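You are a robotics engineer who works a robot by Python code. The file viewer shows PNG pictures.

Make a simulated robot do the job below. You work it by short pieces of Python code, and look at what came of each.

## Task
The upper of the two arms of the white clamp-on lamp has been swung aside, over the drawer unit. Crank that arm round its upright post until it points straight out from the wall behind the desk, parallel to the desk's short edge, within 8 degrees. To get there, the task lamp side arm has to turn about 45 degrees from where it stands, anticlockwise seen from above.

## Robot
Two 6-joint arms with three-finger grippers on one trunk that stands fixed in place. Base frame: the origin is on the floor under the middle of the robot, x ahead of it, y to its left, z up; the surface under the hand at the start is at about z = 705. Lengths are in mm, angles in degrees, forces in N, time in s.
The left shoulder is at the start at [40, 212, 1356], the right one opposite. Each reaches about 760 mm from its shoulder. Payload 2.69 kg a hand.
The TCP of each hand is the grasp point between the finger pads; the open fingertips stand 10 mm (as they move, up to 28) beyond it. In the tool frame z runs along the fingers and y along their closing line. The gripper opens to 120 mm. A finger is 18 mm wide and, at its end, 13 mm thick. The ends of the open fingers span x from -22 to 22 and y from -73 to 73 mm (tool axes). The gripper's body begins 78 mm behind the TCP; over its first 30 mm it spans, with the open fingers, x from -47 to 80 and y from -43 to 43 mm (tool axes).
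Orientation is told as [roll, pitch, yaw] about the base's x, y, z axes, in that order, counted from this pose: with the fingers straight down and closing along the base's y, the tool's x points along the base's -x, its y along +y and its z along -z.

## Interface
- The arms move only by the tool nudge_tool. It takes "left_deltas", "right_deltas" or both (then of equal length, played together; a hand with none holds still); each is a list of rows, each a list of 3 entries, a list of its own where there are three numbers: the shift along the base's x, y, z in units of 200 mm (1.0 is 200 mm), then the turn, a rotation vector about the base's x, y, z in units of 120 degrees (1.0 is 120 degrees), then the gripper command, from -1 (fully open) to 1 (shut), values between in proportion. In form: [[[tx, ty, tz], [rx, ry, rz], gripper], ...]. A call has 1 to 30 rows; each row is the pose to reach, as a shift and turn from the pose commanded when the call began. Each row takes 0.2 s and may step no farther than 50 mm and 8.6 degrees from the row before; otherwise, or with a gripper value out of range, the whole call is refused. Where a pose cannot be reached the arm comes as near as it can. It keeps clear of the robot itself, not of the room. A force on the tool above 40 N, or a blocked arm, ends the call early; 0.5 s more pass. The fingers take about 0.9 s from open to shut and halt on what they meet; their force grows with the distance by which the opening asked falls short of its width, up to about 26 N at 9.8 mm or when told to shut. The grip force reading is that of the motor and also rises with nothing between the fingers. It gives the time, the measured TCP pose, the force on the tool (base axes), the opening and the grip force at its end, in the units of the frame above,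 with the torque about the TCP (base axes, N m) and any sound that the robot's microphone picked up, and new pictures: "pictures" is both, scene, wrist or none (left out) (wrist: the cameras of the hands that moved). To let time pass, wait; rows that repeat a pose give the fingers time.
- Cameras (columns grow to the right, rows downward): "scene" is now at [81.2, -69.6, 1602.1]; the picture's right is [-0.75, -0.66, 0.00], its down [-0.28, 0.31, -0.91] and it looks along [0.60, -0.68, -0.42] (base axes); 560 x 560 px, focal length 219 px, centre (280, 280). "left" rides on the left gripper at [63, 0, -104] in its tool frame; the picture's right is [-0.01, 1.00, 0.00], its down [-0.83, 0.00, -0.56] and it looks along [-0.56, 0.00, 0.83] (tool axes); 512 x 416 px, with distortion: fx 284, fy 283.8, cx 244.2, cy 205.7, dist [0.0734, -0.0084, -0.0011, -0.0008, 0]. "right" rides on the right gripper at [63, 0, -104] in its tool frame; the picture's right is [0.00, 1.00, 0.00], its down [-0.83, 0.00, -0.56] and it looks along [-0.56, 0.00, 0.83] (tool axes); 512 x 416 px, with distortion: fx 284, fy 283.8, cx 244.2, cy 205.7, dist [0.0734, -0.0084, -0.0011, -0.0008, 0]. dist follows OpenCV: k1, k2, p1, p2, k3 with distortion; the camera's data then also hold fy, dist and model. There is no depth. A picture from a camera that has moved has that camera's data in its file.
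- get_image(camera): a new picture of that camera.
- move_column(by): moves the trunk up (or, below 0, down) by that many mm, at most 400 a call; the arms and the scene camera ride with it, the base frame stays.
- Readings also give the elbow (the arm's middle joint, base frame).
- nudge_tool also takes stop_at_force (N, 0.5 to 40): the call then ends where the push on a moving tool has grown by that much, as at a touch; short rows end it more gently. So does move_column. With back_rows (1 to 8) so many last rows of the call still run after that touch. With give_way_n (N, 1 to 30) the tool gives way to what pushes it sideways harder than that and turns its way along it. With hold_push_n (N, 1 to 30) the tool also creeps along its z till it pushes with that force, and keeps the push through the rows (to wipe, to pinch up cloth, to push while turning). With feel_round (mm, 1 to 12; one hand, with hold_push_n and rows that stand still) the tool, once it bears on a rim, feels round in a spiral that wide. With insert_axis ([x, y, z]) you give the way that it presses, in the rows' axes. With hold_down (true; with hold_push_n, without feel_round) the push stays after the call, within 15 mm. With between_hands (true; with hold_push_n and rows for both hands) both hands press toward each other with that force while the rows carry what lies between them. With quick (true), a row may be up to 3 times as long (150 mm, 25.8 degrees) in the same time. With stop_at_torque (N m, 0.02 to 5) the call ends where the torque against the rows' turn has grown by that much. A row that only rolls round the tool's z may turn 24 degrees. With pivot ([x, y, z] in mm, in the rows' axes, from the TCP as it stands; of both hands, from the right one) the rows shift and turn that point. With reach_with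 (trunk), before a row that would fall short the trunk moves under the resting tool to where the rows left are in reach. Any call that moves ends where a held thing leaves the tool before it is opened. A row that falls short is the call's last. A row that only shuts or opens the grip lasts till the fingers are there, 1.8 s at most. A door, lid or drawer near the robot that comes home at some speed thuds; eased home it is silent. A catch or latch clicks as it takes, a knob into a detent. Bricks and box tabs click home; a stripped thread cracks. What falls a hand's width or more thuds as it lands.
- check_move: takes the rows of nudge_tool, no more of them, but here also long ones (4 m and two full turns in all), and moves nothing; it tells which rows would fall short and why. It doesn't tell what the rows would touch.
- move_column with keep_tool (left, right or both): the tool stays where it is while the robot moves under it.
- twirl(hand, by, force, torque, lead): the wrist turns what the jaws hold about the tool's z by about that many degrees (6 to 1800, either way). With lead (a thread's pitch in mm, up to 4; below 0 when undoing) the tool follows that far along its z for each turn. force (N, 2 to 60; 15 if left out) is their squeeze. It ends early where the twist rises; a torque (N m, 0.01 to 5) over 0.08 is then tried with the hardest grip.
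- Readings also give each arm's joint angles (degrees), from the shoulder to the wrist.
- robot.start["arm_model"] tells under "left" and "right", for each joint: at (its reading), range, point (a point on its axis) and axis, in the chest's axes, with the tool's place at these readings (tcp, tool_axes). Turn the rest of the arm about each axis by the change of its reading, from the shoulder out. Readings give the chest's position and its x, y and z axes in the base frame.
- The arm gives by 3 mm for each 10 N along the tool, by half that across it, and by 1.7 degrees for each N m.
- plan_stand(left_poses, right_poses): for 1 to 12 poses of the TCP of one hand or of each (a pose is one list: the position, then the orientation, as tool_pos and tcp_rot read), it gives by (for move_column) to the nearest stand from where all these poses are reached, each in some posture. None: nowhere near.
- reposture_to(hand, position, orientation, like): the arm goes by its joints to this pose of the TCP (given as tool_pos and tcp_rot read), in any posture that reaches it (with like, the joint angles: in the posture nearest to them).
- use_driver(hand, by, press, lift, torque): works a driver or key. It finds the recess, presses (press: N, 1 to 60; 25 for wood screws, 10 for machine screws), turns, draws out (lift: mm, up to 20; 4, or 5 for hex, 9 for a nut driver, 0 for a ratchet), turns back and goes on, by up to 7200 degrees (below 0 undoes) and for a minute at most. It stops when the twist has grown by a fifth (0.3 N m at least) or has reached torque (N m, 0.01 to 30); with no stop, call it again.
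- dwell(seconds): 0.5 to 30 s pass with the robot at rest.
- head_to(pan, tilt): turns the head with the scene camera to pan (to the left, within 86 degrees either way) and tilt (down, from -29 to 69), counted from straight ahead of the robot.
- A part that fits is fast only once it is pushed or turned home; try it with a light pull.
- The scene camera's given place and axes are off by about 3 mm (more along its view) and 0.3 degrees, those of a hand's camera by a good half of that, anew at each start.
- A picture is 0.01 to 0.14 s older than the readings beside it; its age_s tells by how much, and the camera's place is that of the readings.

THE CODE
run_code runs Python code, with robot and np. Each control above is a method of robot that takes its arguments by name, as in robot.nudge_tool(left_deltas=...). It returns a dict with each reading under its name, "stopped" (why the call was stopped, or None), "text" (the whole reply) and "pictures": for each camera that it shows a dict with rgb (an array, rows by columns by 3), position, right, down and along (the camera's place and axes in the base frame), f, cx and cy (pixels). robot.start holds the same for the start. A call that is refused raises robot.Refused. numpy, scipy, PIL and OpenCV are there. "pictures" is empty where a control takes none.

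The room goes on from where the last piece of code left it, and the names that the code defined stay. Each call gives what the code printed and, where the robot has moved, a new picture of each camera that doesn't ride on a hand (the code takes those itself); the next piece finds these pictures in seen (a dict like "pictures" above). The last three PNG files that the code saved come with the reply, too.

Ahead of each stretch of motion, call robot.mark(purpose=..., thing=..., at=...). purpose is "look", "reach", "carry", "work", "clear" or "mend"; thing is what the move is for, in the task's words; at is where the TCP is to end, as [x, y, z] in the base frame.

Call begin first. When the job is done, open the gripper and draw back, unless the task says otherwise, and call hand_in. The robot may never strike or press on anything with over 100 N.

Request:
begin()

```text
The code runs in /workdir/runs/start0.
clock: 0.0
left_tool_pos: [535.6, 85.5, 1293.5]
left_tcp_rot: [0.0, 0.0, 0.1]
left_force: [-0.1, 0.3, -1.0]
left_torque: [-0.01, 0.01, -0.02]
left_grip_width: 120.0
left_grasp_force: 0.1
left_joint angles: [101.9, -13.7, 0.0, 12.7, 3.1, -114.2, 14.8]
left_elbow: [311.6, 143.6, 1442.3]
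right_tool_pos: [521.5, -388.2, 1135.9]
right_tcp_rot: [-0.1, 0.0, 0.0]
right_force: [0.7, -0.1, 0.2]
right_torque: [0.0, 0.0, -0.03]
right_grip_width: 120.1
right_grasp_force: 0.0
right_joint angles: [68.1, 21.5, 0.0, 45.9, 8.7, -115.2, -16.4]
right_elbow: [302.5, -319.0, 1281.9]
trunk travel left (down, up): [-483.0, 15.0]
chest position: [0.4, 0.8, 1355.6]
chest axes: [[1.0, 0.0, -0.0002], [0.0, 1.0, 0.0001], [0.0002, -0.0001, 1.0]]
head pan, tilt: [-48.8, 24.6]
at 0 s; pictures: scene
```

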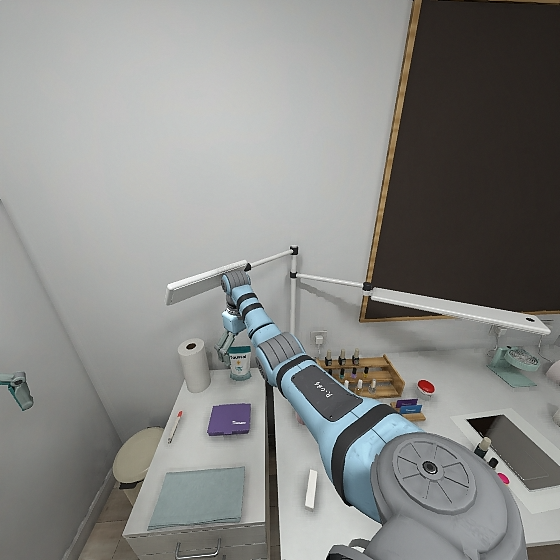

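```python
from PIL import Image
import json
print({k:v for k,v in robot.start.items() if k not in('pictures','text')})
P={}
for c in ['scene','left','right']:
    r=robot.get_image(camera=c)
    p=r['pictures'][c]; P[c]=p
    print(c,{k:v for k,v in p.items() if k!='rgb'})
    im=Image.fromarray(p['rgb']); im=im.resize((im.width*2,im.height*2),Image.LANCZOS); im.save(c+'0.png')
```

```text
{'stopped': None, 'clock': 0.0, 'left_tool_pos': [535.6, 85.5, 1293.5], 'left_tcp_rot': [0.0, 0.0, 0.1], 'left_force': [-0.1, 0.3, -1.0], 'left_torque': [-0.01, 0.01, -0.02], 'left_grip_width': 120.0, 'left_grasp_force': 0.1, 'left_joint angles': [101.9, -13.7, 0.0, 12.7, 3.1, -114.2, 14.8], 'left_elbow': [311.6, 143.6, 1442.3], 'right_tool_pos': [521.5, -388.2, 1135.9], 'right_tcp_rot': [-0.1, 0.0, 0.0], 'right_force': [0.7, -0.1, 0.2], 'right_torque': [0.0, 0.0, -0.03], 'right_grip_width': 120.1, 'right_grasp_force': 0.0, 'right_joint angles': [68.1, 21.5, 0.0, 45.9, 8.7, -115.2, -16.4], 'right_elbow': [302.5, -319.0, 1281.9], 'trunk travel left (down, up)': [-483.0, 15.0], 'chest position': [0.4, 0.8, 1355.6], 'chest axes': [[1.0, 0.0, -0.0002], [0.0, 1.0, 0.0001], [0.0002, -0.0001, 1.0]], 'head pan, tilt': [-48.8, 24.6], 'arm_model': {'left': {'at': [101.91, -13.72, 0.0, 12.7, 3.11, -114.2, 14.77], 'range': [[-66.0, 170.0], [-23.0, 147.0], [0.0, 0.0], [2.0, 144.0], [-164.0, 164.0], [-115.0, 115.0], [-172.0, 172.0]], 'point': [[39.7, 147.6, 0.1], [39.7, 212.3, 0.1], [123.3, 191.4, 17.7], [312.6, 142.7, 86.1], [391.3, 123.6, 92.2], [534.6, 86.0, 159.0], [534.6, 86.0, 104.0]], 'axis': [[0.0, -1.0, 0.0001], [-0.2066, 0.0001, 0.9784], [0.0, 0.0, 0.0], [-0.2321, -0.9715, -0.0489], [-0.8818, 0.2314, -0.411], [-0.2541, -0.9672, 0.0005], [-0.001, 0.0008, 1.0]], 'slides': [False, False, False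, False, False, False, False], 'tcp': [534.8, 85.8, -61.4], 'tool_axes': [[-1.0, -0.0009, -0.001], [-0.0009, 1.0, -0.0008], [0.001, -0.0008, -1.0]]}, 'right': {'at': [68.15, 21.48, 0.0, 45.87, 8.67, -115.16, -16.36], 'range': [[-66.0, 170.0], [-23.0, 147.0], [0.0, 0.0], [2.0, 144.0], [-164.0, 164.0], [-115.0, 115.0], [-172.0, 172.0]], 'point': [[39.7, -147.2, 0.1], [39.7, -211.9, 0.1], [115.6, -244.1, -30.3], [303.2, -319.2, -75.6], [379.6, -346.0, -67.9], [520.6, -387.4, 1.2], [520.6, -387.4, -53.8]], 'axis': [[0.0, -1.0, 0.0001], [-0.372, -0.0001, -0.9282], [0.0, 0.0, 0.0], [-0.3399, -0.9305, 0.1364], [0.8684, -0.2549, 0.4252], [-0.2816, -0.9595, 0.0], [0.0, 0.0, -1.0]], 'slides': [False, False, False, False, False, False, False], 'tcp': [520.6, -387.4, -219.2], 'tool_axes': [[-1.0, 0.0, 0.0], [0.0, 1.0, 0.0], [0.0, 0.0, -1.0]]}}}
scene {'position': array([  81.2,  -69.6, 1602.1]), 'right': array([-7.519e-01, -6.593e-01,  1.000e-04]), 'down': array([-0.275 ,  0.3135, -0.9089]), 'along': array([ 0.5992, -0.6834, -0.417 ]), 'f': 218.9, 'cx': 280.0, 'cy': 280.0, 'age_s': 0.025}
left {'position': array([ 473.1,   85.3, 1397.4]), 'right': array([ 0.0014,  1.    , -0.0015]), 'down': array([ 8.306e-01, -3.000e-04,  5.569e-01]), 'along': array([ 0.5569, -0.002 , -0.8306]), 'f': 284.0, 'cx': 244.2, 'cy': 205.7, 'fy': 283.8, 'dist': array([ 0.0734, -0.0084, -0.0011, -0.0008,  0.    ]), 'model': 'radial', 'age_s': 0.046}
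right {'position': array([ 456.7, -387.7, 1242. ]), 'right': array([-3.9e-03,  1.0e+00,  5.0e-04]), 'down': array([0.8312, 0.0029, 0.5559]), 'along': array([ 0.5559,  0.0026, -0.8312]), 'f': 284.0, 'cx': 244.2, 'cy': 205.7, 'fy': 283.8, 'dist': array([ 0.0734, -0.0084, -0.0011, -0.0008,  0.    ]), 'model': 'radial', 'age_s': 0.032}
at 0 s; pictures: scene0.png, left0.png, right0.png
```

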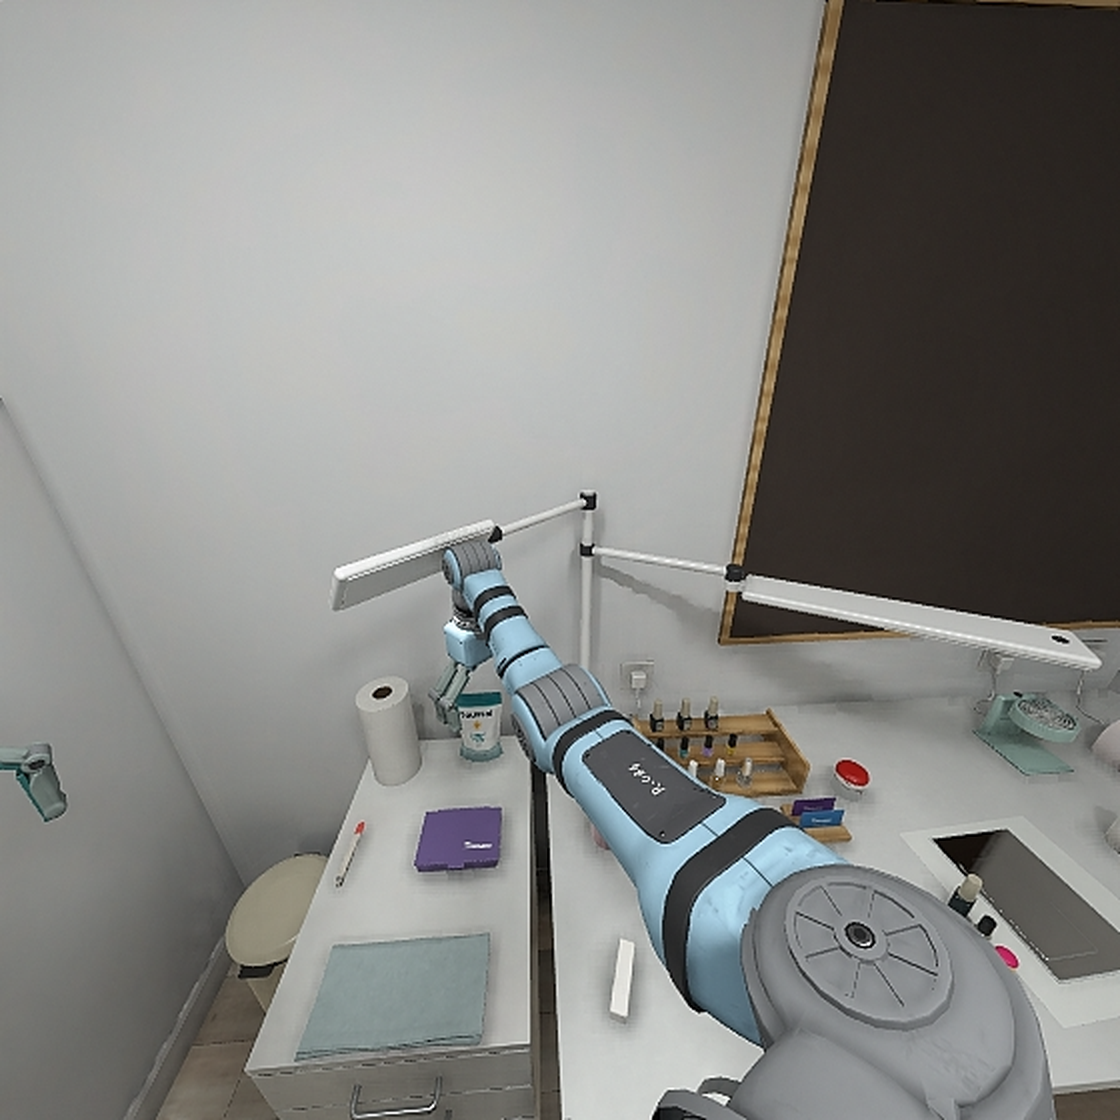

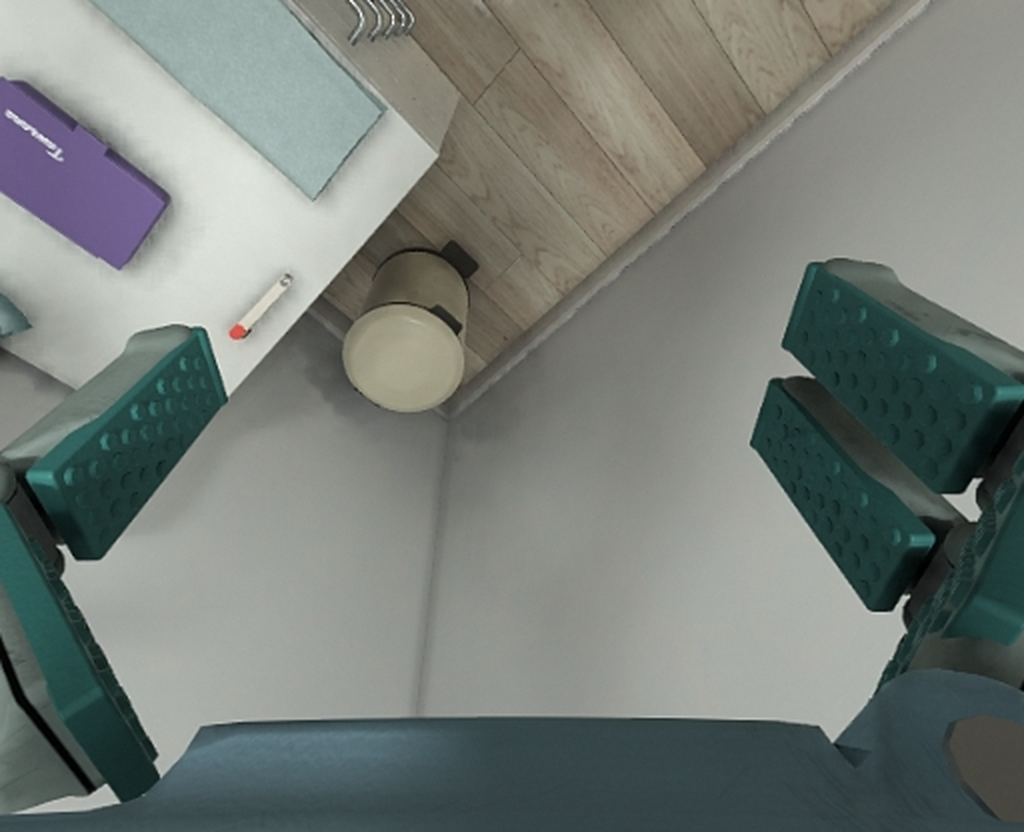

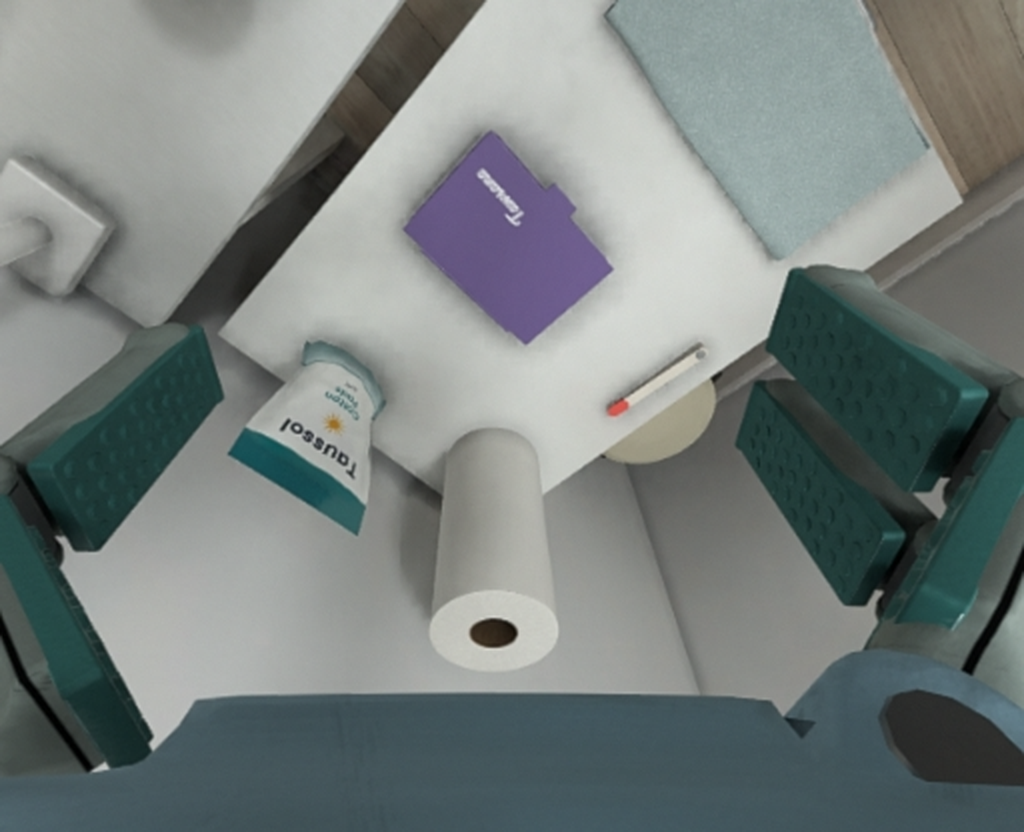

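```python
import cv2
def ray(p,u,v):
    if 'dist' in p:
        K=np.array([[p['f'],0,p['cx']],[0,p['fy'],p['cy']],[0,0,1]])
        x,y=cv2.undistortPoints(np.array([[[u,v]]],float),K,np.array(p['dist']))[0,0]
    else:
        x,y=(u-p['cx'])/p['f'],(v-p['cy'])/p['f']
    d=np.array(p['along'])+x*np.array(p['right'])+y*np.array(p['down'])
    return np.array(p['position'],float),d/np.linalg.norm(d)
def onz(p,u,v,z):
    o,d=ray(p,u,v); return o+d*(z-o[2])/d[2]
def proj(p,X):
    d=np.array(X,float)-p['position']; x,y,z=d@p['right'],d@p['down'],d@p['along']
    if 'dist' in p:
        K=np.array([[p['f'],0,p['cx']],[0,p['fy'],p['cy']],[0,0,1]])
        return cv2.projectPoints(np.array([[x,y,z]]),np.zeros(3),np.zeros(3),K,np.array(p['dist']))[0][0,0]
    return np.array([p['cx']+p['f']*x/z,p['cy']+p['f']*y/z])
def tri(*rs):
    A=np.zeros((3,3));b=np.zeros(3)
    for o,d in rs:
        M=np.eye(3)-np.outer(d,d);A+=M;b+=M@o
    X=np.linalg.solve(A,b)
    return X,[np.linalg.norm(np.cross(X-o,d)) for o,d in rs]
def crop(p,x0,y0,x1,y1,s,name,grid=10):
    from PIL import ImageDraw
    im=Image.fromarray(p['rgb']).crop((x0,y0,x1,y1)).resize(((x1-x0)*s,(y1-y0)*s),Image.BICUBIC)
    dr=ImageDraw.Draw(im)
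    for x in range((x0//grid+1)*grid,x1,grid):
        dr.line([((x-x0+.5)*s,0),((x-x0+.5)*s,6)],fill='red'); dr.text(((x-x0+.5)*s-8,7),str(x),fill='red')
    for y in range((y0//grid+1)*grid,y1,grid):
        dr.line([(0,(y-y0+.5)*s),(6,(y-y0+.5)*s)],fill='red'); dr.text((8,(y-y0+.5)*s-5),str(y),fill='red')
    im.save(name)
np.set_printoptions(precision=1,suppress=True)
S=P['scene'];R=P['right'];L=P['left']
crop(S,155,230,325,340,7,'a.png')
crop(S,270,230,560,360,4,'b.png')
crop(R,0,50,140,200,6,'c.png')
print('drawer corners scene',[onz(S,u/2,v/2,705) for u,v in [(245,1071),(531,1043),(530,737),(372,742)]])
print('drawer corners right',[onz(R,u/2,v/2,705) for u,v in [(219,333),(962,202),(485,0),(545,492)]])
print('drawer corners left',[onz(L,u/2,v/2,705) for u,v in [(438,155),(228,398),(285,0)]])
print('desk', [onz(R,u/2,v/2,740) for u,v in [(160,325),(400,0),(35,235)]])
```

```text
drawer corners scene [array([578.5,  25.6, 705. ]), array([ 299.6, -255.3,  705. ]), array([ 698.2, -654.5,  705. ]), array([ 992.8, -374.3,  705. ])]
drawer corners right [array([ 720.3, -662.3,  705. ]), array([593.6,  29.2, 705. ]), array([ 445.5, -389.8,  705. ]), array([ 937.3, -314.5,  705. ])]
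drawer corners left [array([593.6,  28.1, 705. ]), array([ 914.4, -287.2,  705. ]), array([ 461.6, -110.8,  705. ])]
desk [array([ 695.7, -696.2,  740. ]), array([ 446.8, -449.1,  740. ]), array([ 614.3, -770.7,  740. ])]
at 0 s; pictures: a.png, b.png, c.png
```

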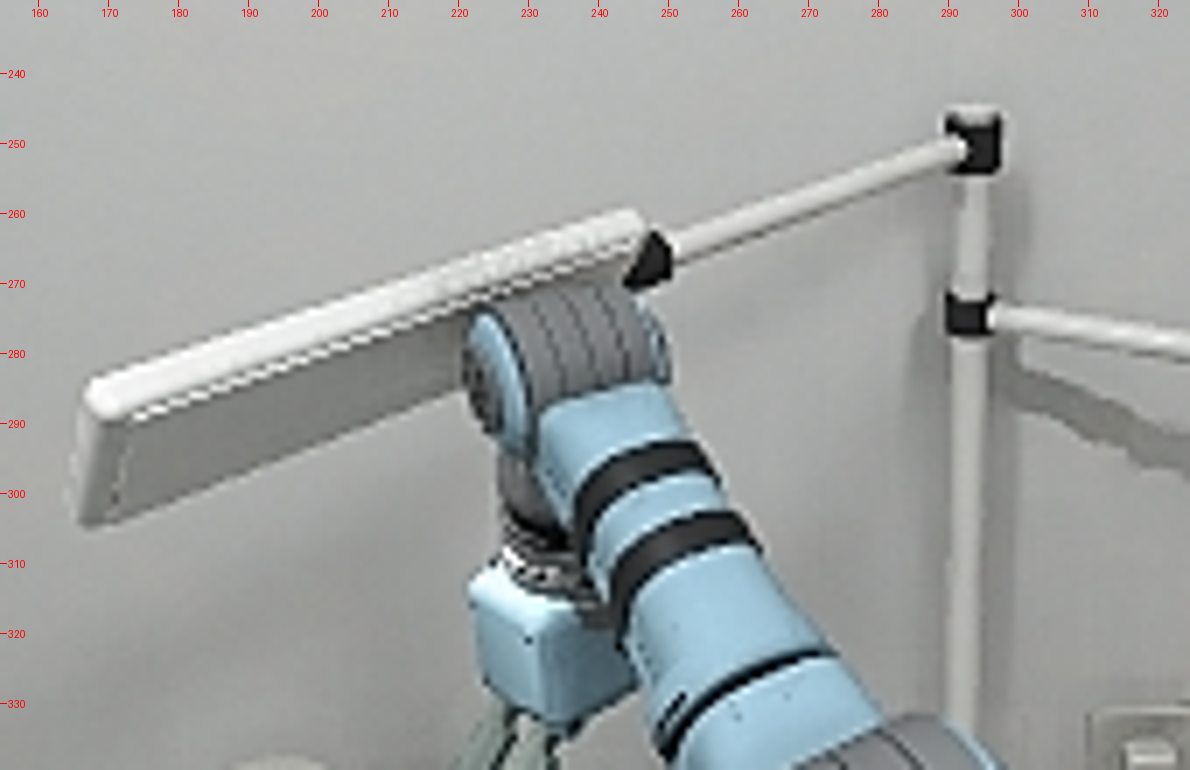

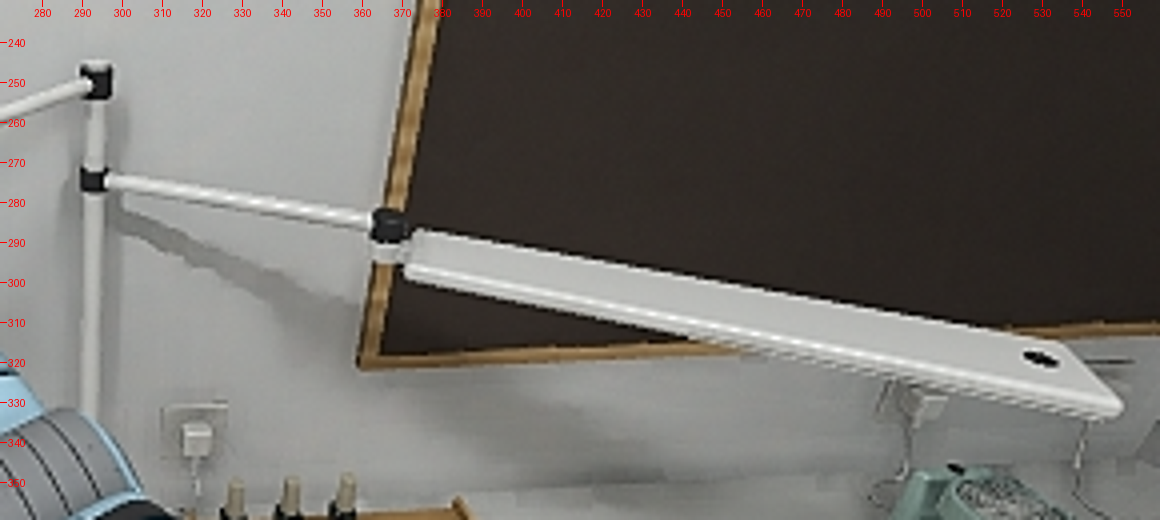

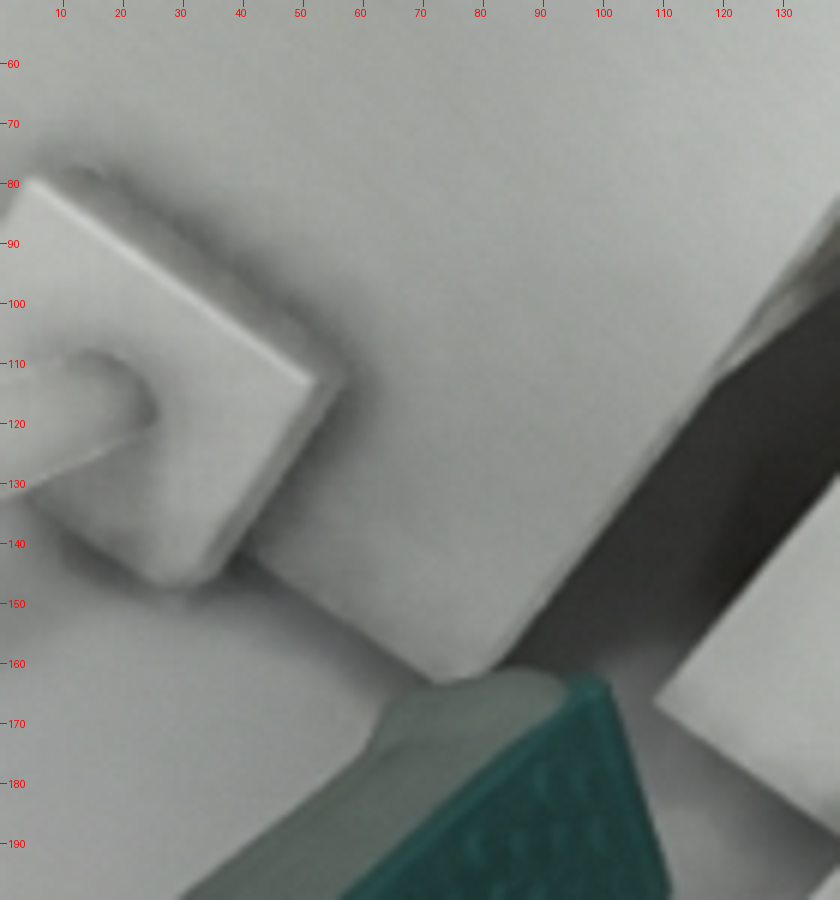

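```python
for uv in [(293.5,250.3),(293,274.3),(292,330)]:
    o,d=ray(S,*uv); print(uv,np.degrees(np.arctan2(d[1],d[0])), d[2]/np.hypot(d[0],d[1]))
for z in (720,740,760,780,800):
    X=onz(R,17,115,z); print(z,X,np.degrees(np.arctan2(X[1]+69.6,X[0]-81.2)),np.hypot(X[1]+69.6,X[0]-81.2))
for z in (1320,1330,1340,1350,1360):
    print(z,[onz(S,u,v,z) for u,v in [(293.5,250.3),(250.5,265.3),(247,266.5),(168,295)]])
for z in (1220,1230,1240):
    print(z,[onz(S,u,v,z) for u,v in [(293,274.3),(367,286)]],onz(S,543,324,z-25))
for z in (705,720,740,760):
    print(z,'desk edge S',[onz(S,u/2,v/2,z) for u,v in [(548,790),(560,1110)]],'R',[onz(R,u/2,v/2,z) for u,v in [(165,321),(405,0)]])
crop(S,100,340,330,560,5,'a.png')
```

```text
(293.5, 250.3) -52.41021245525224 -0.303560582531642
(293, 274.3) -52.450303396874325 -0.42675774657455573
(292, 330) -52.61206821824186 -0.7659290484142279
720 [ 616.3 -784.8  720. ] -53.20112648931906 893.2315294260321
740 [ 610.1 -769.6  740. ] -52.925568864370355 877.39540514626
760 [ 604.  -754.4  760. ] -52.63988821012791 861.5803209614684
780 [ 597.9 -739.2  780. ] -52.34353128223343 845.7874571366378
800 [ 591.8 -724.   800. ] -52.0359049897302 830.0180820419209
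1320 [array([ 648.1, -806. , 1320. ]), array([ 651. , -557.4, 1320. ]), array([ 651.3, -541.1, 1320. ]), array([ 649.2, -260.6, 1320. ])]
1330 [array([ 628. , -779.9, 1330. ]), array([ 630.8, -540.2, 1330. ]), array([ 631.1, -524.4, 1330. ]), array([ 629. , -253.9, 1330. ])]
1340 [array([ 607.9, -753.8, 1340. ]), array([ 610.6, -522.9, 1340. ]), array([ 610.9, -507.7, 1340. ]), array([ 608.9, -247.1, 1340. ])]
1350 [array([ 587.8, -727.7, 1350. ]), array([ 590.4, -505.6, 1350. ]), array([ 590.7, -491. , 1350. ]), array([ 588.8, -240.3, 1350. ])]
1360 [array([ 567.7, -701.6, 1360. ]), array([ 570.2, -488.3, 1360. ]), array([ 570.5, -474.3, 1360. ]), array([ 568.6, -233.5, 1360. ])]
1220 [array([ 626.9, -779.5, 1220. ]), array([ 334.4, -879.7, 1220. ])] [ -162.9 -1028.7  1195. ]
1230 [array([ 612.6, -760.9, 1230. ]), array([ 327.8, -858.5, 1230. ])] [ -156.9 -1005.1  1205. ]
1240 [array([ 598.3, -742.3, 1240. ]), array([ 321.2, -837.3, 1240. ])] [-150.9 -981.6 1215. ]
705 desk edge S [array([ 557.9, -571.7,  705. ]), array([ 227.2, -236.2,  705. ])] R [array([ 707.8, -711.4,  705. ]), array([ 446.1, -449.6,  705. ])]
720 desk edge S [array([ 549.9, -563.3,  720. ]), array([ 224.8, -233.5,  720. ])] R [array([ 700.8, -702.4,  720. ]), array([ 446.4, -447.9,  720. ])]
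740 desk edge S [array([ 539.3, -552.1,  740. ]), array([ 221.5, -229.7,  740. ])] R [array([ 691.5, -690.3,  740. ]), array([ 446.8, -445.6,  740. ])]
760 desk edge S [array([ 528.7, -540.9,  760. ]), array([ 218.3, -226. ,  760. ])] R [array([ 682.1, -678.3,  760. ]), array([ 447.2, -443.3,  760. ])]
at 0 s; pictures: a.png
```

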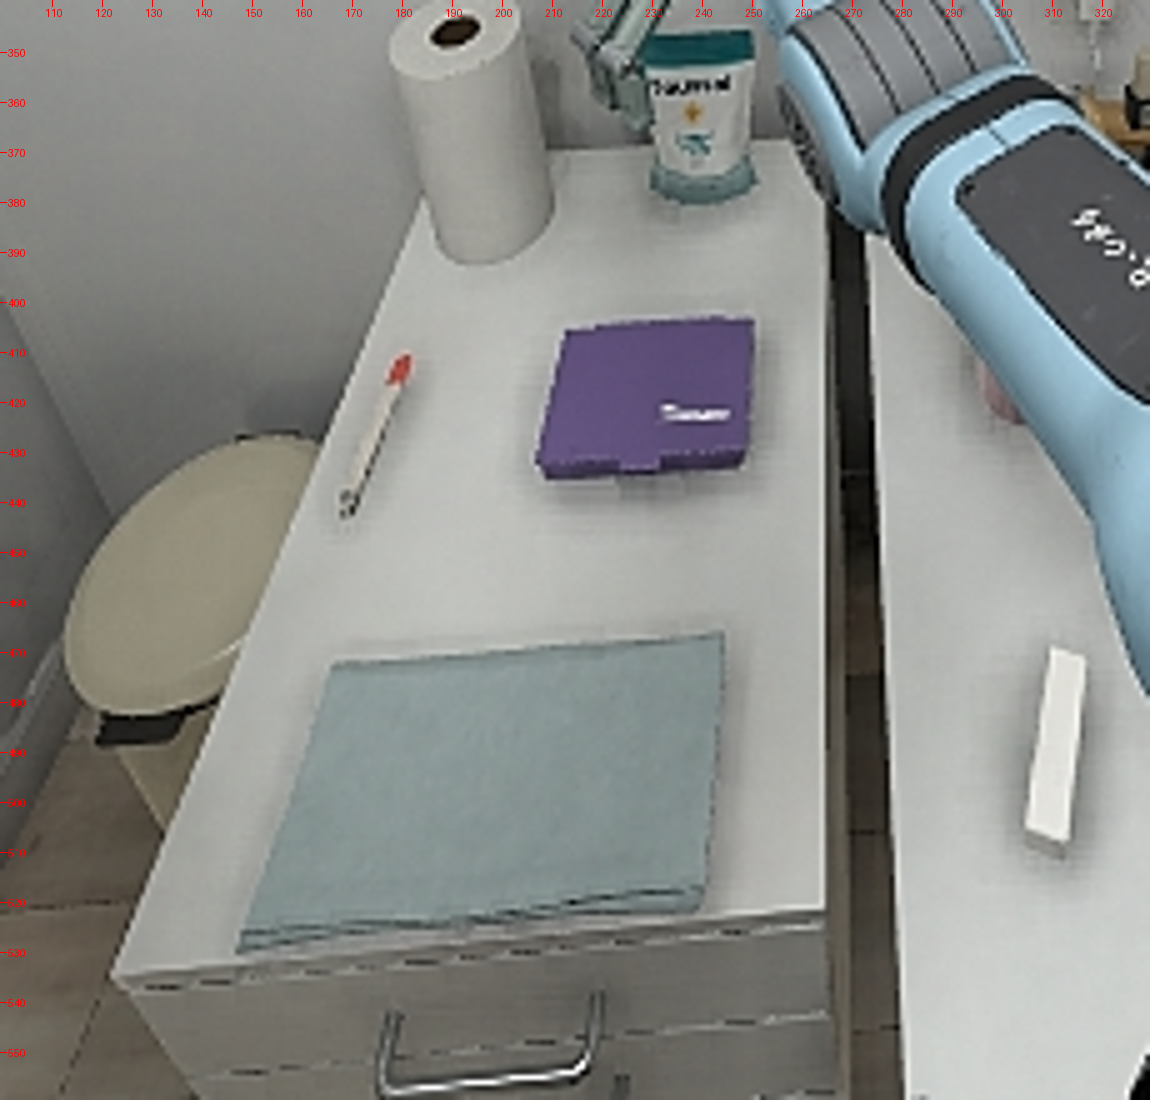

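```python
from scipy.spatial.transform import Rotation as Ro, Slerp
from scipy.optimize import least_squares
M=robot.start['arm_model']['right']; chest=np.array(robot.start['chest position'])
q0=np.array(M['at']); pts=np.array(M['point']); axs=np.array(M['axis']); rng=np.array(M['range'])
R0=np.diag([-1.,1,-1])
def fk(q,ch=None):
    ch=chest if ch is None else ch
    Rm=np.eye(3);t=np.zeros(3);J=[]
    for i in range(7):
        J.append(Rm@pts[i]+t+ch)
        if i==2: continue
        Ri=Ro.from_rotvec(axs[i]/np.linalg.norm(axs[i])*np.radians(q[i]-q0[i])).as_matrix()
        t=t+Rm@(pts[i]-Ri@pts[i]);Rm=Rm@Ri
    return Rm@np.array(M['tcp'])+t+ch,Rm@R0,np.array(J)
idx=[0,1,3,4,5,6]
def ik(p,Rt,qs,ch=None):
    def f(x):
        q=np.zeros(7);q[idx]=x;a,b,_=fk(q,ch)
        return np.r_[a-p,300*Ro.from_matrix(b@Rt.T).as_rotvec()]
    s=least_squares(f,np.clip(qs[idx],rng[idx,0]+.01,rng[idx,1]-.01),bounds=(rng[idx,0],rng[idx,1]))
    q=np.zeros(7);q[idx]=s.x;return q,np.linalg.norm(s.fun)
def Rz(a): return Ro.from_euler('z',a,degrees=True).as_matrix()
def Ry(a): return Ro.from_euler('y',a,degrees=True).as_matrix()
def rpy2R(r): return Ro.from_euler('xyz',r,degrees=True).as_matrix()@R0
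def R2rpy(Rt): return Ro.from_matrix(Rt@R0.T).as_euler('xyz',degrees=True)
Rh=np.array([[0,-1,0],[0,0,-1],[1,0,0]],float).T
post=np.array([604,-752,1340.])
def lamp_pts(ang):
    d=np.array([np.cos(np.radians(ang)),np.sin(np.radians(ang)),0])
    return np.array([post+d*r for r in np.arange(255,510,10)])
def segd(X,a,b):
    t=np.clip((X-a)@(b-a)/((b-a)@(b-a)),0,1);return np.linalg.norm(X-a-np.outer(t,b-a),axis=1).min()
def boxd(X,p,Rt,lo,hi):
    Y=(X-p)@Rt;return np.linalg.norm(np.maximum(0,np.maximum(np.array(lo)-Y,Y-np.array(hi))),axis=1).min()
def clear(q,ang,ch=None):
    p,Rt,J=fk(q,ch);X=lamp_pts(ang)
    return np.array([segd(X,J[1],J[3])-55-33,segd(X,J[3],J[5])-45-33,boxd(X,p,Rt,[-47,-45,-180],[85,45,-78])-33,boxd(X,p,Rt,[-22,-75,-78],[22,75,28])-33])
for r,phi,th in [(170,-25,0),(170,-30,0),(170,-35,0),(180,-30,0),(180,-25,15),(170,-30,15),(170,-25,30)]:
    print(r,phi,th);q=np.array([60,30,0,50,0,-30,60.])
    for ang in (90,112,135):
        Rt=Rz(ang-90)@Ry(-th)@Rz(phi)@Rh;p=post+Rz(ang)@np.array([r,0,0])
        q,e=ik(p,Rt,q);print('  ',ang,p,q,round(e,1),clear(q,ang),fk(q)[2][3])
# pad geometry
for uv in [(205,328),(224,398),(50,478),(100,548)]:
    o,d=ray(R,uv[0]/2,uv[1]/2); X=o+d*((-388.2-60)-o[1])/d[1]; print(X-np.array(robot.start['right_tool_pos']))
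```

```text
170 -25 0
   90 [ 604. -582. 1340.] [ 44.1  46.4   0.   74.5  17.  -34.4 -72.4] 0.0 [329.9 121.8  18.7  22. ] [ 200.9 -423.2 1229.8]
   112 [ 540.3 -594.4 1340. ] [  25.9   69.8    0.    71.3  104.2  -23.8 -128.9] 0.0 [258.8 121.8  18.7  22. ] [ 109.3 -486.2 1276.9]
   135 [ 483.8 -631.8 1340. ] [  67.7   65.6    0.    17.8  108.9  -79.7 -172. ] 12.7 [23.2 40.4 12.5 11. ] [ 162.7 -478.  1335.4]
170 -30 0
   90 [ 604. -582. 1340.] [ 45.1  43.4   0.   75.7   5.5 -38.  -65.2] 0.0 [322.1 112.9  11.4  18.6] [ 210.4 -412.7 1225.1]
   112 [ 540.3 -594.4 1340. ] [  22.5   70.8    0.    77.1   81.6  -18.4 -104.5] 0.0 [262.5 112.9  11.4  18.6] [ 102.6 -487.9 1277.4]
   135 [ 483.8 -631.8 1340. ] [  58.1   66.8    0.    26.2  116.1  -72.5 -168.5] 0.0 [33.  51.1 11.4 18.6] [ 152.7 -480.6 1318.4]
170 -35 0
   90 [ 604. -582. 1340.] [ 46.5  40.2   0.   75.8  -4.7 -41.5 -60. ] 0.0 [312.4 102.5   4.   14.6] [ 221.5 -400.5 1221.8]
   112 [ 540.3 -594.4 1340. ] [ 21.2  70.5   0.   81.9  52.3 -19.  -75.3] 0.0 [263.1 102.5   4.   14.6] [ 101.4 -487.4 1274.6]
   135 [ 483.8 -631.8 1340. ] [-41.8 106.9   0.   45.7  53.9  57.1 -22.9] 0.0 [70.9 92.9  4.  14.6] [ 117.5 -491.6 1400.7]
180 -30 0
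   90 [ 604. -572. 1340.] [ 44.4  42.6   0.   77.9   3.8 -39.7 -64. ] 0.0 [322.8 112.9  11.3  10. ] [ 210.8 -409.7 1221.1]
   112 [ 536.6 -585.1 1340. ] [ 18.3  73.4   0.   80.9  74.7 -15.5 -93.8] 0.0 [267.4 112.9  11.3  10. ] [  92.7 -492.  1284.9]
   135 [ 476.7 -624.7 1340. ] [  43.    70.8    0.    38.   129.   -65.6 -165.4] 0.0 [57.2 78.4 11.3 10. ] [ 126.3 -487.8 1304.1]
180 -25 15
   90 [ 604. -572. 1340.] [ 38.7  43.3   0.   72.7 -11.7 -16.8 -39.8] 0.0 [342.2 121.8  17.8  13. ] [ 195.1 -412.  1206.4]
   112 [ 536.6 -585.1 1340. ] [ 18.2  67.    0.   72.6 -13.1  12.5  -4.8] 0.0 [262.9 121.8  17.8  13. ] [ 102.2 -481.  1255.8]
   135 [ 476.7 -624.7 1340. ] [ 61.9  63.8   0.   12.  -51.1  80.5   3.1] 5.9 [19.2 36.  15.5  7.9] [ 167.5 -474.  1319.1]
170 -30 15
   90 [ 604. -582. 1340.] [ 40.6  41.3   0.   71.6 -21.  -20.9 -33.4] 0.0 [333.1 112.9  11.4  18.6] [ 204.5 -404.6 1206.7]
   112 [ 540.3 -594.4 1340. ] [ 19.2  66.    0.   74.5 -21.3   5.5   2.1] 0.0 [261.2 112.9  11.4  18.6] [ 105.5 -478.8 1252.1]
   135 [ 483.8 -631.8 1340. ] [ 51.6  64.6   0.   22.9 -43.2  70.3   6.6] 0.0 [32.3 50.4 11.4 18.6] [ 155.9 -475.8 1299.3]
170 -25 30
   90 [ 604. -582. 1340.] [  41.7   38.7    0.    57.8 -120.9  -14.5   70.6] 0.0 [326.2 121.8  18.7  22. ] [ 212.9 -394.5 1203.5]
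   112 [ 540.3 -594.4 1340. ] [  23.5   57.6    0.    64.  -164.   -23.5  144.1] 5.3 [248.8 123.   19.5  19.3] [ 128.2 -458.7 1222.9]
   135 [ 483.8 -631.8 1340. ] [   9.5   71.8    0.    53.2 -164.   -53.4  170. ] 44.3 [ 94.9 112.3  10.3 -13.2] [  82.6 -489.5 1269.8]
[-10.4 -60.   -7.1]
[  6.7 -60.   -6. ]
[-11.3 -60.   43.2]
[  4.4 -60.   41.5]
at 0 s; pictures: none, as the robot has not moved
```

```python
res=[]
for dz in (0,-60,-120):
  for r in (175,190):
    for phi in (-25,-30):
      for th in (-15,0,10):
        ch=chest+[0,0,dz];q=np.array([45,43,0,75,0,-35,-65.]);Q=[];E=[];C=[]
        for ang in np.arange(90,139,3):
            Rt=Rz(ang-90)@Ry(-th)@Rz(phi)@Rh;p=post+Rz(ang)@np.array([r,0,0])
            q,e=ik(p,Rt,q,ch);Q.append(q);E.append(e);C.append(clear(q,ang,ch))
        Q=np.array(Q)
        print(dz,r,phi,th,'err',round(max(E[:-1]),1),round(E[-1],1),'step',np.abs(np.diff(Q[:-1],axis=0)).max().round(1),'clr',np.min(C[:-1],0),'minpitch',np.abs(Q[:,5]).min().round(),Q[-2])
```

```text
0 175 -25 -15 err 7.6 19.5 step 14.6 clr [20.9 37.8 14.7 10.9] minpitch 46.0 [  81.7   64.7    0.    16.5   82.5  -84.6 -172. ]
0 175 -25 0 err 8.9 20.9 step 18.2 clr [24.4 41.7 14.2  9.8] minpitch 21.0 [  67.1   65.8    0.    18.1  109.5  -80.2 -172. ]
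0 175 -25 10 err 10.9 22.0 step 33.9 clr [30.4 48.3 13.3  8.3] minpitch 10.0 [  56.2   65.6    0.    21.4  128.3  -76.3 -172. ]
0 175 -30 -15 err 0.0 4.1 step 13.0 clr [35.8 54.2 11.1 14.3] minpitch 40.0 [  61.6   68.2    0.    34.4   98.1  -75.6 -162.1]
0 175 -30 0 err 0.0 5.5 step 26.1 clr [45.9 65.5 11.1 14.3] minpitch 16.0 [  49.9   68.8    0.    32.9  123.   -68.9 -166.3]
0 175 -30 10 err 5.5 6.8 step 58.7 clr [48.1 68.   8.6 14.3] minpitch 5.0 [  44.5   67.5    0.    31.6  137.8  -66.4 -170.2]
0 190 -25 -15 err 0.0 8.5 step 16.8 clr [30.2 48.1 17.8  3.9] minpitch 41.0 [  68.8   67.4    0.    28.    93.9  -83.6 -165.7]
0 190 -25 0 err 0.0 9.9 step 28.7 clr [37.2 55.8 17.8  3.9] minpitch 16.0 [  57.3   67.9    0.    25.8  118.4  -78.2 -169.2]
0 190 -25 10 err 9.6 11.3 step 59.8 clr [39.5 58.3 13.3  3.5] minpitch 6.0 [  50.7   66.8    0.    24.9  133.7  -75.8 -172. ]
0 190 -30 -15 err 0.0 0.0 step 21.4 clr [65.4 87.4 11.3  1.3] minpitch 29.0 [  43.8   74.3    0.    46.8  113.3  -67.8 -157.2]
0 190 -30 0 err 6.8 0.0 step 78.6 clr [ 76.9 100.2   8.    1.3] minpitch 7.0 [  30.    75.3    0.    45.9  141.7  -59.2 -166.2]
0 190 -30 10 err 0.0 0.0 step 28.4 clr [ 78.6 102.   11.3   1.3] minpitch 3.0 [ 25.2  73.4   0.   45.  -23.2  57.1   7.6]
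-60 175 -25 -15 err 13.1 24.5 step 22.4 clr [17.  32.6 12.3  6.1] minpitch 60.0 [ 100.2   62.7    0.    12.    65.7  -87.  -169. ]
-60 175 -25 0 err 9.6 21.5 step 18.0 clr [22.6 38.6 14.   9.2] minpitch 33.0 [  88.2   64.8    0.    12.    90.4  -83.5 -168.7]
-60 175 -25 10 err 7.4 19.2 step 19.9 clr [25.9 42.2 14.9 11.1] minpitch 18.0 [  79.8   64.9    0.    12.   107.4  -81.1 -169.3]
-60 175 -30 -15 err 0.0 9.1 step 16.5 clr [18.9 34.6 11.1 14.3] minpitch 57.0 [  88.7   63.9    0.    23.9   74.4  -84.  -162. ]
-60 175 -30 0 err 0.0 6.1 step 15.2 clr [45.2 63.6 11.1 14.3] minpitch 29.0 [  67.9   67.8    0.    30.9  105.8  -74.2 -158.5]
-60 175 -30 10 err 0.0 3.8 step 27.1 clr [60.9 81.4 11.1 14.3] minpitch 14.0 [  55.5   68.8    0.    34.2  125.8  -66.9 -160. ]
-60 190 -25 -15 err 1.8 13.6 step 24.1 clr [19.6 35.4 17.1  2.3] minpitch 58.0 [ 101.    63.2    0.    12.    65.3  -89.  -168.9]
-60 190 -25 0 err 0.0 10.5 step 20.9 clr [35.1 52.2 17.8  3.9] minpitch 28.0 [  76.8   66.8    0.    22.5  100.4  -82.8 -163. ]
-60 190 -25 10 err 0.0 8.1 step 30.6 clr [52.2 71.4 17.8  3.9] minpitch 13.0 [  61.7   68.1    0.    27.8  122.8  -75.9 -162.7]
-60 190 -30 -15 err 0.0 0.0 step 10.9 clr [47.2 65.8 11.3  1.3] minpitch 53.0 [  70.1   69.     0.    41.    90.2  -80.4 -151.9]
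-60 190 -30 0 err 1.8 0.0 step 39.2 clr [76.5 98.3 10.5  1.3] minpitch 17.0 [  48.9   73.8    0.    44.6  122.1  -65.6 -154. ]
-60 190 -30 10 err 6.6 0.0 step 80.9 clr [ 89.  110.    8.1   1.3] minpitch 6.0 [  36.5   75.3    0.    46.7  143.9  -57.5 -160.2]
-120 175 -25 -15 err 24.0 35.2 step 19.2 clr [21.  32.8  7.3 -3.1] minpitch 66.0 [ 112.4   60.1    0.    12.    54.7  -88.4 -163.9]
-120 175 -25 0 err 16.1 27.9 step 18.9 clr [32.9 45.4 11.2  3.8] minpitch 48.0 [ 102.2   63.     0.    12.    77.2  -84.3 -162.6]
-120 175 -25 10 err 10.9 22.6 step 21.3 clr [40.1 53.1 13.8  8.2] minpitch 31.0 [  94.3   63.9    0.    12.    93.4  -81.3 -162.7]
-120 175 -30 -15 err 8.9 19.9 step 16.5 clr [19.4 31.1  7.2  6.6] minpitch 66.0 [ 112.8   59.8    0.    12.    53.   -85.2 -163.5]
-120 175 -30 0 err 1.0 12.7 step 24.9 clr [31.2 43.6 10.6 13.4] minpitch 46.0 [ 103.    62.7    0.    12.    75.1  -81.1 -162.1]
-120 175 -30 10 err 0.0 7.5 step 15.4 clr [62.8 78.  11.1 14.3] minpitch 29.0 [  78.4   66.     0.    28.1  104.   -73.5 -153.5]
-120 190 -25 -15 err 13.0 24.5 step 22.2 clr [23.  34.9 11.9 -7.1] minpitch 68.0 [ 113.6   60.4    0.    12.    53.8  -90.4 -163.7]
-120 190 -25 0 err 4.9 17.0 step 20.3 clr [34.8 47.4 16.  -0.2] minpitch 46.0 [ 103.1   63.5    0.    12.    76.6  -86.2 -162.4]
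-120 190 -25 10 err 0.0 11.6 step 23.5 clr [48.3 62.  17.8  3.9] minpitch 29.0 [  89.3   65.     0.    17.3   97.8  -82.1 -159.7]
-120 190 -30 -15 err 0.0 9.3 step 16.7 clr [24.9 36.8 11.3  1.3] minpitch 69.0 [ 103.6   61.3    0.    23.5   60.9  -89.1 -157.2]
-120 190 -30 0 err 0.0 1.8 step 12.3 clr [69.4 84.3 11.3  1.3] minpitch 43.0 [  77.2   67.9    0.    37.1   96.   -77.3 -147.7]
-120 190 -30 10 err 0.0 0.0 step 18.6 clr [ 95.2 107.   11.3   1.3] minpitch 23.0 [  60.2   71.5    0.    43.   119.   -65.5 -147.5]
at 0 s; pictures: none, as the robot has not moved
```

```python
for uv in [(168,283.5),(171,289),(172.5,290),(170,304),(166,304),(165.5,296)]:
    o,d=ray(S,*uv);print(uv,o+d*(-247-o[1])/d[1])
for dz in (0,-100,-180,-250):
  for r in (180,):
    for phi in (-20,-25,-30):
      for th in (25,35,45):
        ch=chest+[0,0,dz];Q=[];E=[];C=[]
        q=np.array([55,65,0,25,-45,70,6.])
        for ang in np.arange(138,89,-3):
            Rt=Rz(ang-90)@Ry(-th)@Rz(phi)@Rh;p=post+Rz(ang)@np.array([r,0,0])
            q,e=ik(p,Rt,q,ch);Q.append(q);E.append(e);C.append(clear(q,ang,ch))
        Q=np.array(Q)
        print(dz,r,phi,th,'err',round(max(E[1:]),1),round(E[0],1),'step',np.abs(np.diff(Q[1:],axis=0)).max().round(1),'clr',np.min(C[1:],0),'minpitch',np.abs(Q[:,5]).min().round(),Q[-1].round(),Q[1].round())
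```

```text
(168, 283.5) [ 590.7 -247.  1377.6]
(171, 289) [ 580.  -247.  1366.5]
(172.5, 290) [ 572.3 -247.  1366.5]
(170, 304) [ 609.9 -247.  1313.6]
(166, 304) [ 638.7 -247.  1302.2]
(165.5, 296) [ 627.7 -247.  1330.4]
0 180 -20 25 err 49.7 33.3 step 10.0 clr [17.9 34.6 14.6 -3.7] minpitch 43.0 [ 72.  37.   0.   2. -12.  43. -56.] [ 56.  62.   0.  12. -37.  83.   2.]
0 180 -20 35 err 33.3 33.4 step 10.0 clr [16.1 32.7 14.2 -4.7] minpitch 51.0 [ 69.  34.   0.   2.  -1.  51. -61.] [ 53.  59.   0.  12. -24.  82.   0.]
0 180 -20 45 err 24.7 33.2 step 10.0 clr [14.2 30.6 13.5 -5.7] minpitch 59.0 [ 68.  33.   0.   2.   6.  59. -63.] [ 50.  55.   0.  12. -14.  82.  -1.]
0 180 -25 25 err 59.8 17.8 step 10.0 clr [17.5 34.2  4.   7. ] minpitch 40.0 [ 72.  34.   0.   2.  -2.  40. -66.] [ 56.  62.   0.  12. -37.  80.   2.]
0 180 -25 35 err 44.1 17.9 step 8.5 clr [15.7 32.3  9.5  6. ] minpitch 49.0 [ 70.  32.   0.   2.   6.  49. -68.] [ 53.  59.   0.  12. -24.  79.   0.]
0 180 -25 45 err 27.9 17.7 step 10.0 clr [13.8 30.2 13.8  5. ] minpitch 57.0 [ 68.  31.   0.   2.  12.  57. -69.] [ 50.  55.   0.  12. -14.  79.  -1.]
0 180 -30 25 err 69.6 2.4 step 9.1 clr [ 5.2 21.  -7.  15.9] minpitch 38.0 [ 73.  32.   0.   2.   9.  38. -77.] [ 66.  61.   0.   2. -45.  80.  -2.]
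0 180 -30 35 err 54.8 2.4 step 6.9 clr [-0.2 15.2 -0.5 15. ] minpitch 48.0 [ 71.  30.   0.   2.  15.  48. -76.] [ 61.  58.   0.   2. -31.  81.  -2.]
0 180 -30 45 err 39.7 2.3 step 5.7 clr [-4.8 10.4  7.2 12.5] minpitch 56.0 [ 69.  29.   0.   2.  19.  56. -74.] [ 59.  55.   0.   2. -20.  81.  -2.]
-100 180 -20 25 err 61.4 25.8 step 10.0 clr [44.4 59.5 13.3  3. ] minpitch 33.0 [ 87.  38.   0.   2. -30.  33. -46.] [ 77.  64.   0.  12. -56.  81.  13.]
-100 180 -20 35 err 49.4 21.4 step 10.0 clr [48.7 64.2 14.1  5.9] minpitch 42.0 [ 82.  36.   0.   2. -12.  42. -57.] [ 71.  61.   0.  12. -41.  79.  11.]
-100 180 -20 45 err 35.4 17.2 step 10.0 clr [52.2 68.  19.3  8.3] minpitch 50.0 [ 80.  34.   0.   2.  -1.  50. -62.] [ 67.  59.   0.  12. -28.  78.   8.]
-100 180 -25 25 err 71.7 10.5 step 11.3 clr [34.9 49.1  3.8 13. ] minpitch 28.0 [ 87.  35.   0.   2. -17.  28. -59.] [ 84.  63.   0.   6. -62.  80.  11.]
-100 180 -25 35 err 60.4 6.2 step 8.4 clr [31.6 45.4  3.5 15. ] minpitch 39.0 [ 83.  34.   0.   2.  -2.  39. -66.] [ 81.  61.   0.   2. -50.  80.   7.]
-100 180 -25 45 err 47.3 2.0 step 6.5 clr [33.  46.6  9.9 17.5] minpitch 48.0 [ 80.  32.   0.   2.   6.  48. -69.] [ 76.  58.   0.   2. -36.  79.   6.]
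-100 180 -30 25 err 43.4 0.0 step 74.5 clr [ 99.5 111.3   9.   10. ] minpitch 4.0 [  57.   43.    0.   60. -164.   11.  109.] [ 45.  70.   0.  43. -31.  55.  20.]
-100 180 -30 35 err 0.0 0.0 step 42.4 clr [108.6 112.9  11.3  10. ] minpitch 5.0 [  52.   37.    0.   65.  112.   16. -167.] [ 37.  69.   0.  46. -13.  50.  13.]
-100 180 -30 45 err 0.0 0.0 step 12.6 clr [114.4 112.9  11.3  10. ] minpitch 14.0 [  55.   33.    0.   54.   62.   22. -115.] [34. 66.  0. 49.  2. 47.  5.]
-180 180 -20 25 err 19.0 30.0 step 16.3 clr [74.1 84.9 18.4 -0.2] minpitch 20.0 [  64.   43.    0.   65. -153.   20.   97.] [ 96.  62.   0.  12. -73.  79.  21.]
-180 180 -20 35 err 12.0 22.1 step 26.4 clr [81.4 92.7 21.   5.6] minpitch 4.0 [  63.   41.    0.   60. -157.    4.  103.] [ 89.  61.   0.  12. -58.  76.  19.]
-180 180 -20 45 err 5.8 14.7 step 12.6 clr [87.6 99.1 22.8 10.7] minpitch 11.0 [ 65.  38.   0.  50.  19.  13. -74.] [ 83.  59.   0.  12. -43.  73.  16.]
-180 180 -25 25 err 10.0 15.3 step 19.5 clr [71.8 82.5 16.7  9.5] minpitch 22.0 [  65.   42.    0.   65. -164.   22.  106.] [ 97.  62.   0.  12. -76.  76.  22.]
-180 180 -25 35 err 19.0 7.3 step 23.5 clr [105.  115.9  16.   13. ] minpitch 4.0 [  66.   40.    0.   56. -164.    4.  107.] [ 77.  63.   0.  25. -51.  67.  25.]
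-180 180 -25 45 err 0.0 0.0 step 25.0 clr [131.8 121.8  17.8  13. ] minpitch 5.0 [  64.   36.    0.   53.   55.   12. -111.] [ 63.  63.   0.  36. -29.  56.  22.]
-180 180 -30 25 err 32.2 0.7 step 15.8 clr [117.5 112.3  11.3  10. ] minpitch 21.0 [  68.   41.    0.   62. -164.   22.  104.] [ 73.  66.   0.  37. -62.  62.  35.]
-180 180 -30 35 err 39.2 0.0 step 28.7 clr [140.  108.5   9.5  10. ] minpitch 2.0 [  71.   38.    0.   49. -164.    2.  104.] [ 59.  68.   0.  45. -40.  50.  32.]
-180 180 -30 45 err 0.0 0.0 step 57.1 clr [153.4 112.9  11.3  10. ] minpitch 2.0 [  65.   34.    0.   55.   82.   15. -139.] [ 50.  67.   0.  50. -19.  41.  22.]
-250 180 -20 25 err 30.3 41.0 step 20.6 clr [101.1 109.2  16.6  -8.4] minpitch 26.0 [  79.   40.    0.   57. -149.   26.   84.] [110.  60.   0.  12. -87.  77.  28.]
-250 180 -20 35 err 20.3 30.3 step 19.2 clr [109.8 117.6  20.1  -0.6] minpitch 11.0 [  77.   39.    0.   54. -140.   11.   79.] [103.  59.   0.  12. -72.  73.  26.]
-250 180 -20 45 err 11.4 20.2 step 25.9 clr [117.4 124.3  22.4   6.4] minpitch 7.0 [ 77.  36.   0.  45. -10.   8. -50.] [ 97.  58.   0.  12. -57.  69.  23.]
-250 180 -25 25 err 16.2 27.0 step 14.6 clr [ 97.6 105.2  13.9   0.3] minpitch 27.0 [  79.   38.    0.   59. -164.   27.   97.] [111.  59.   0.  12. -91.  74.  29.]
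-250 180 -25 35 err 8.2 16.2 step 14.0 clr [106.4 113.6  16.7   8.1] minpitch 12.0 [  78.   37.    0.   53. -164.   12.  101.] [105.  59.   0.  12. -76.  70.  28.]
-250 180 -25 45 err 0.0 6.1 step 70.2 clr [141.6 121.8  17.8  13. ] minpitch 2.0 [  77.   34.    0.   48. -119.   -5.   58.] [ 88.  59.   0.  25. -54.  60.  30.]
-250 180 -30 25 err 26.0 13.1 step 21.5 clr [ 93.6 100.5  10.6   8.1] minpitch 26.0 [  82.   38.    0.   55. -164.   26.   95.] [113.  59.   0.  12. -95.  71.  31.]
-250 180 -30 35 err 29.6 2.4 step 12.0 clr [146.3 112.3  10.8  10. ] minpitch 9.0 [  82.   36.    0.   46. -164.    9.   98.] [ 87.  62.   0.  33. -69.  59.  41.]
-250 180 -30 45 err 19.4 0.0 step 111.6 clr [176.4 111.6   9.2  10. ] minpitch 1.0 [ 77.  32.   0.  50. -82. -10.  19.] [ 73.  63.   0.  44. -50.  45.  40.]
at 0 s; pictures: none, as the robot has not moved
```

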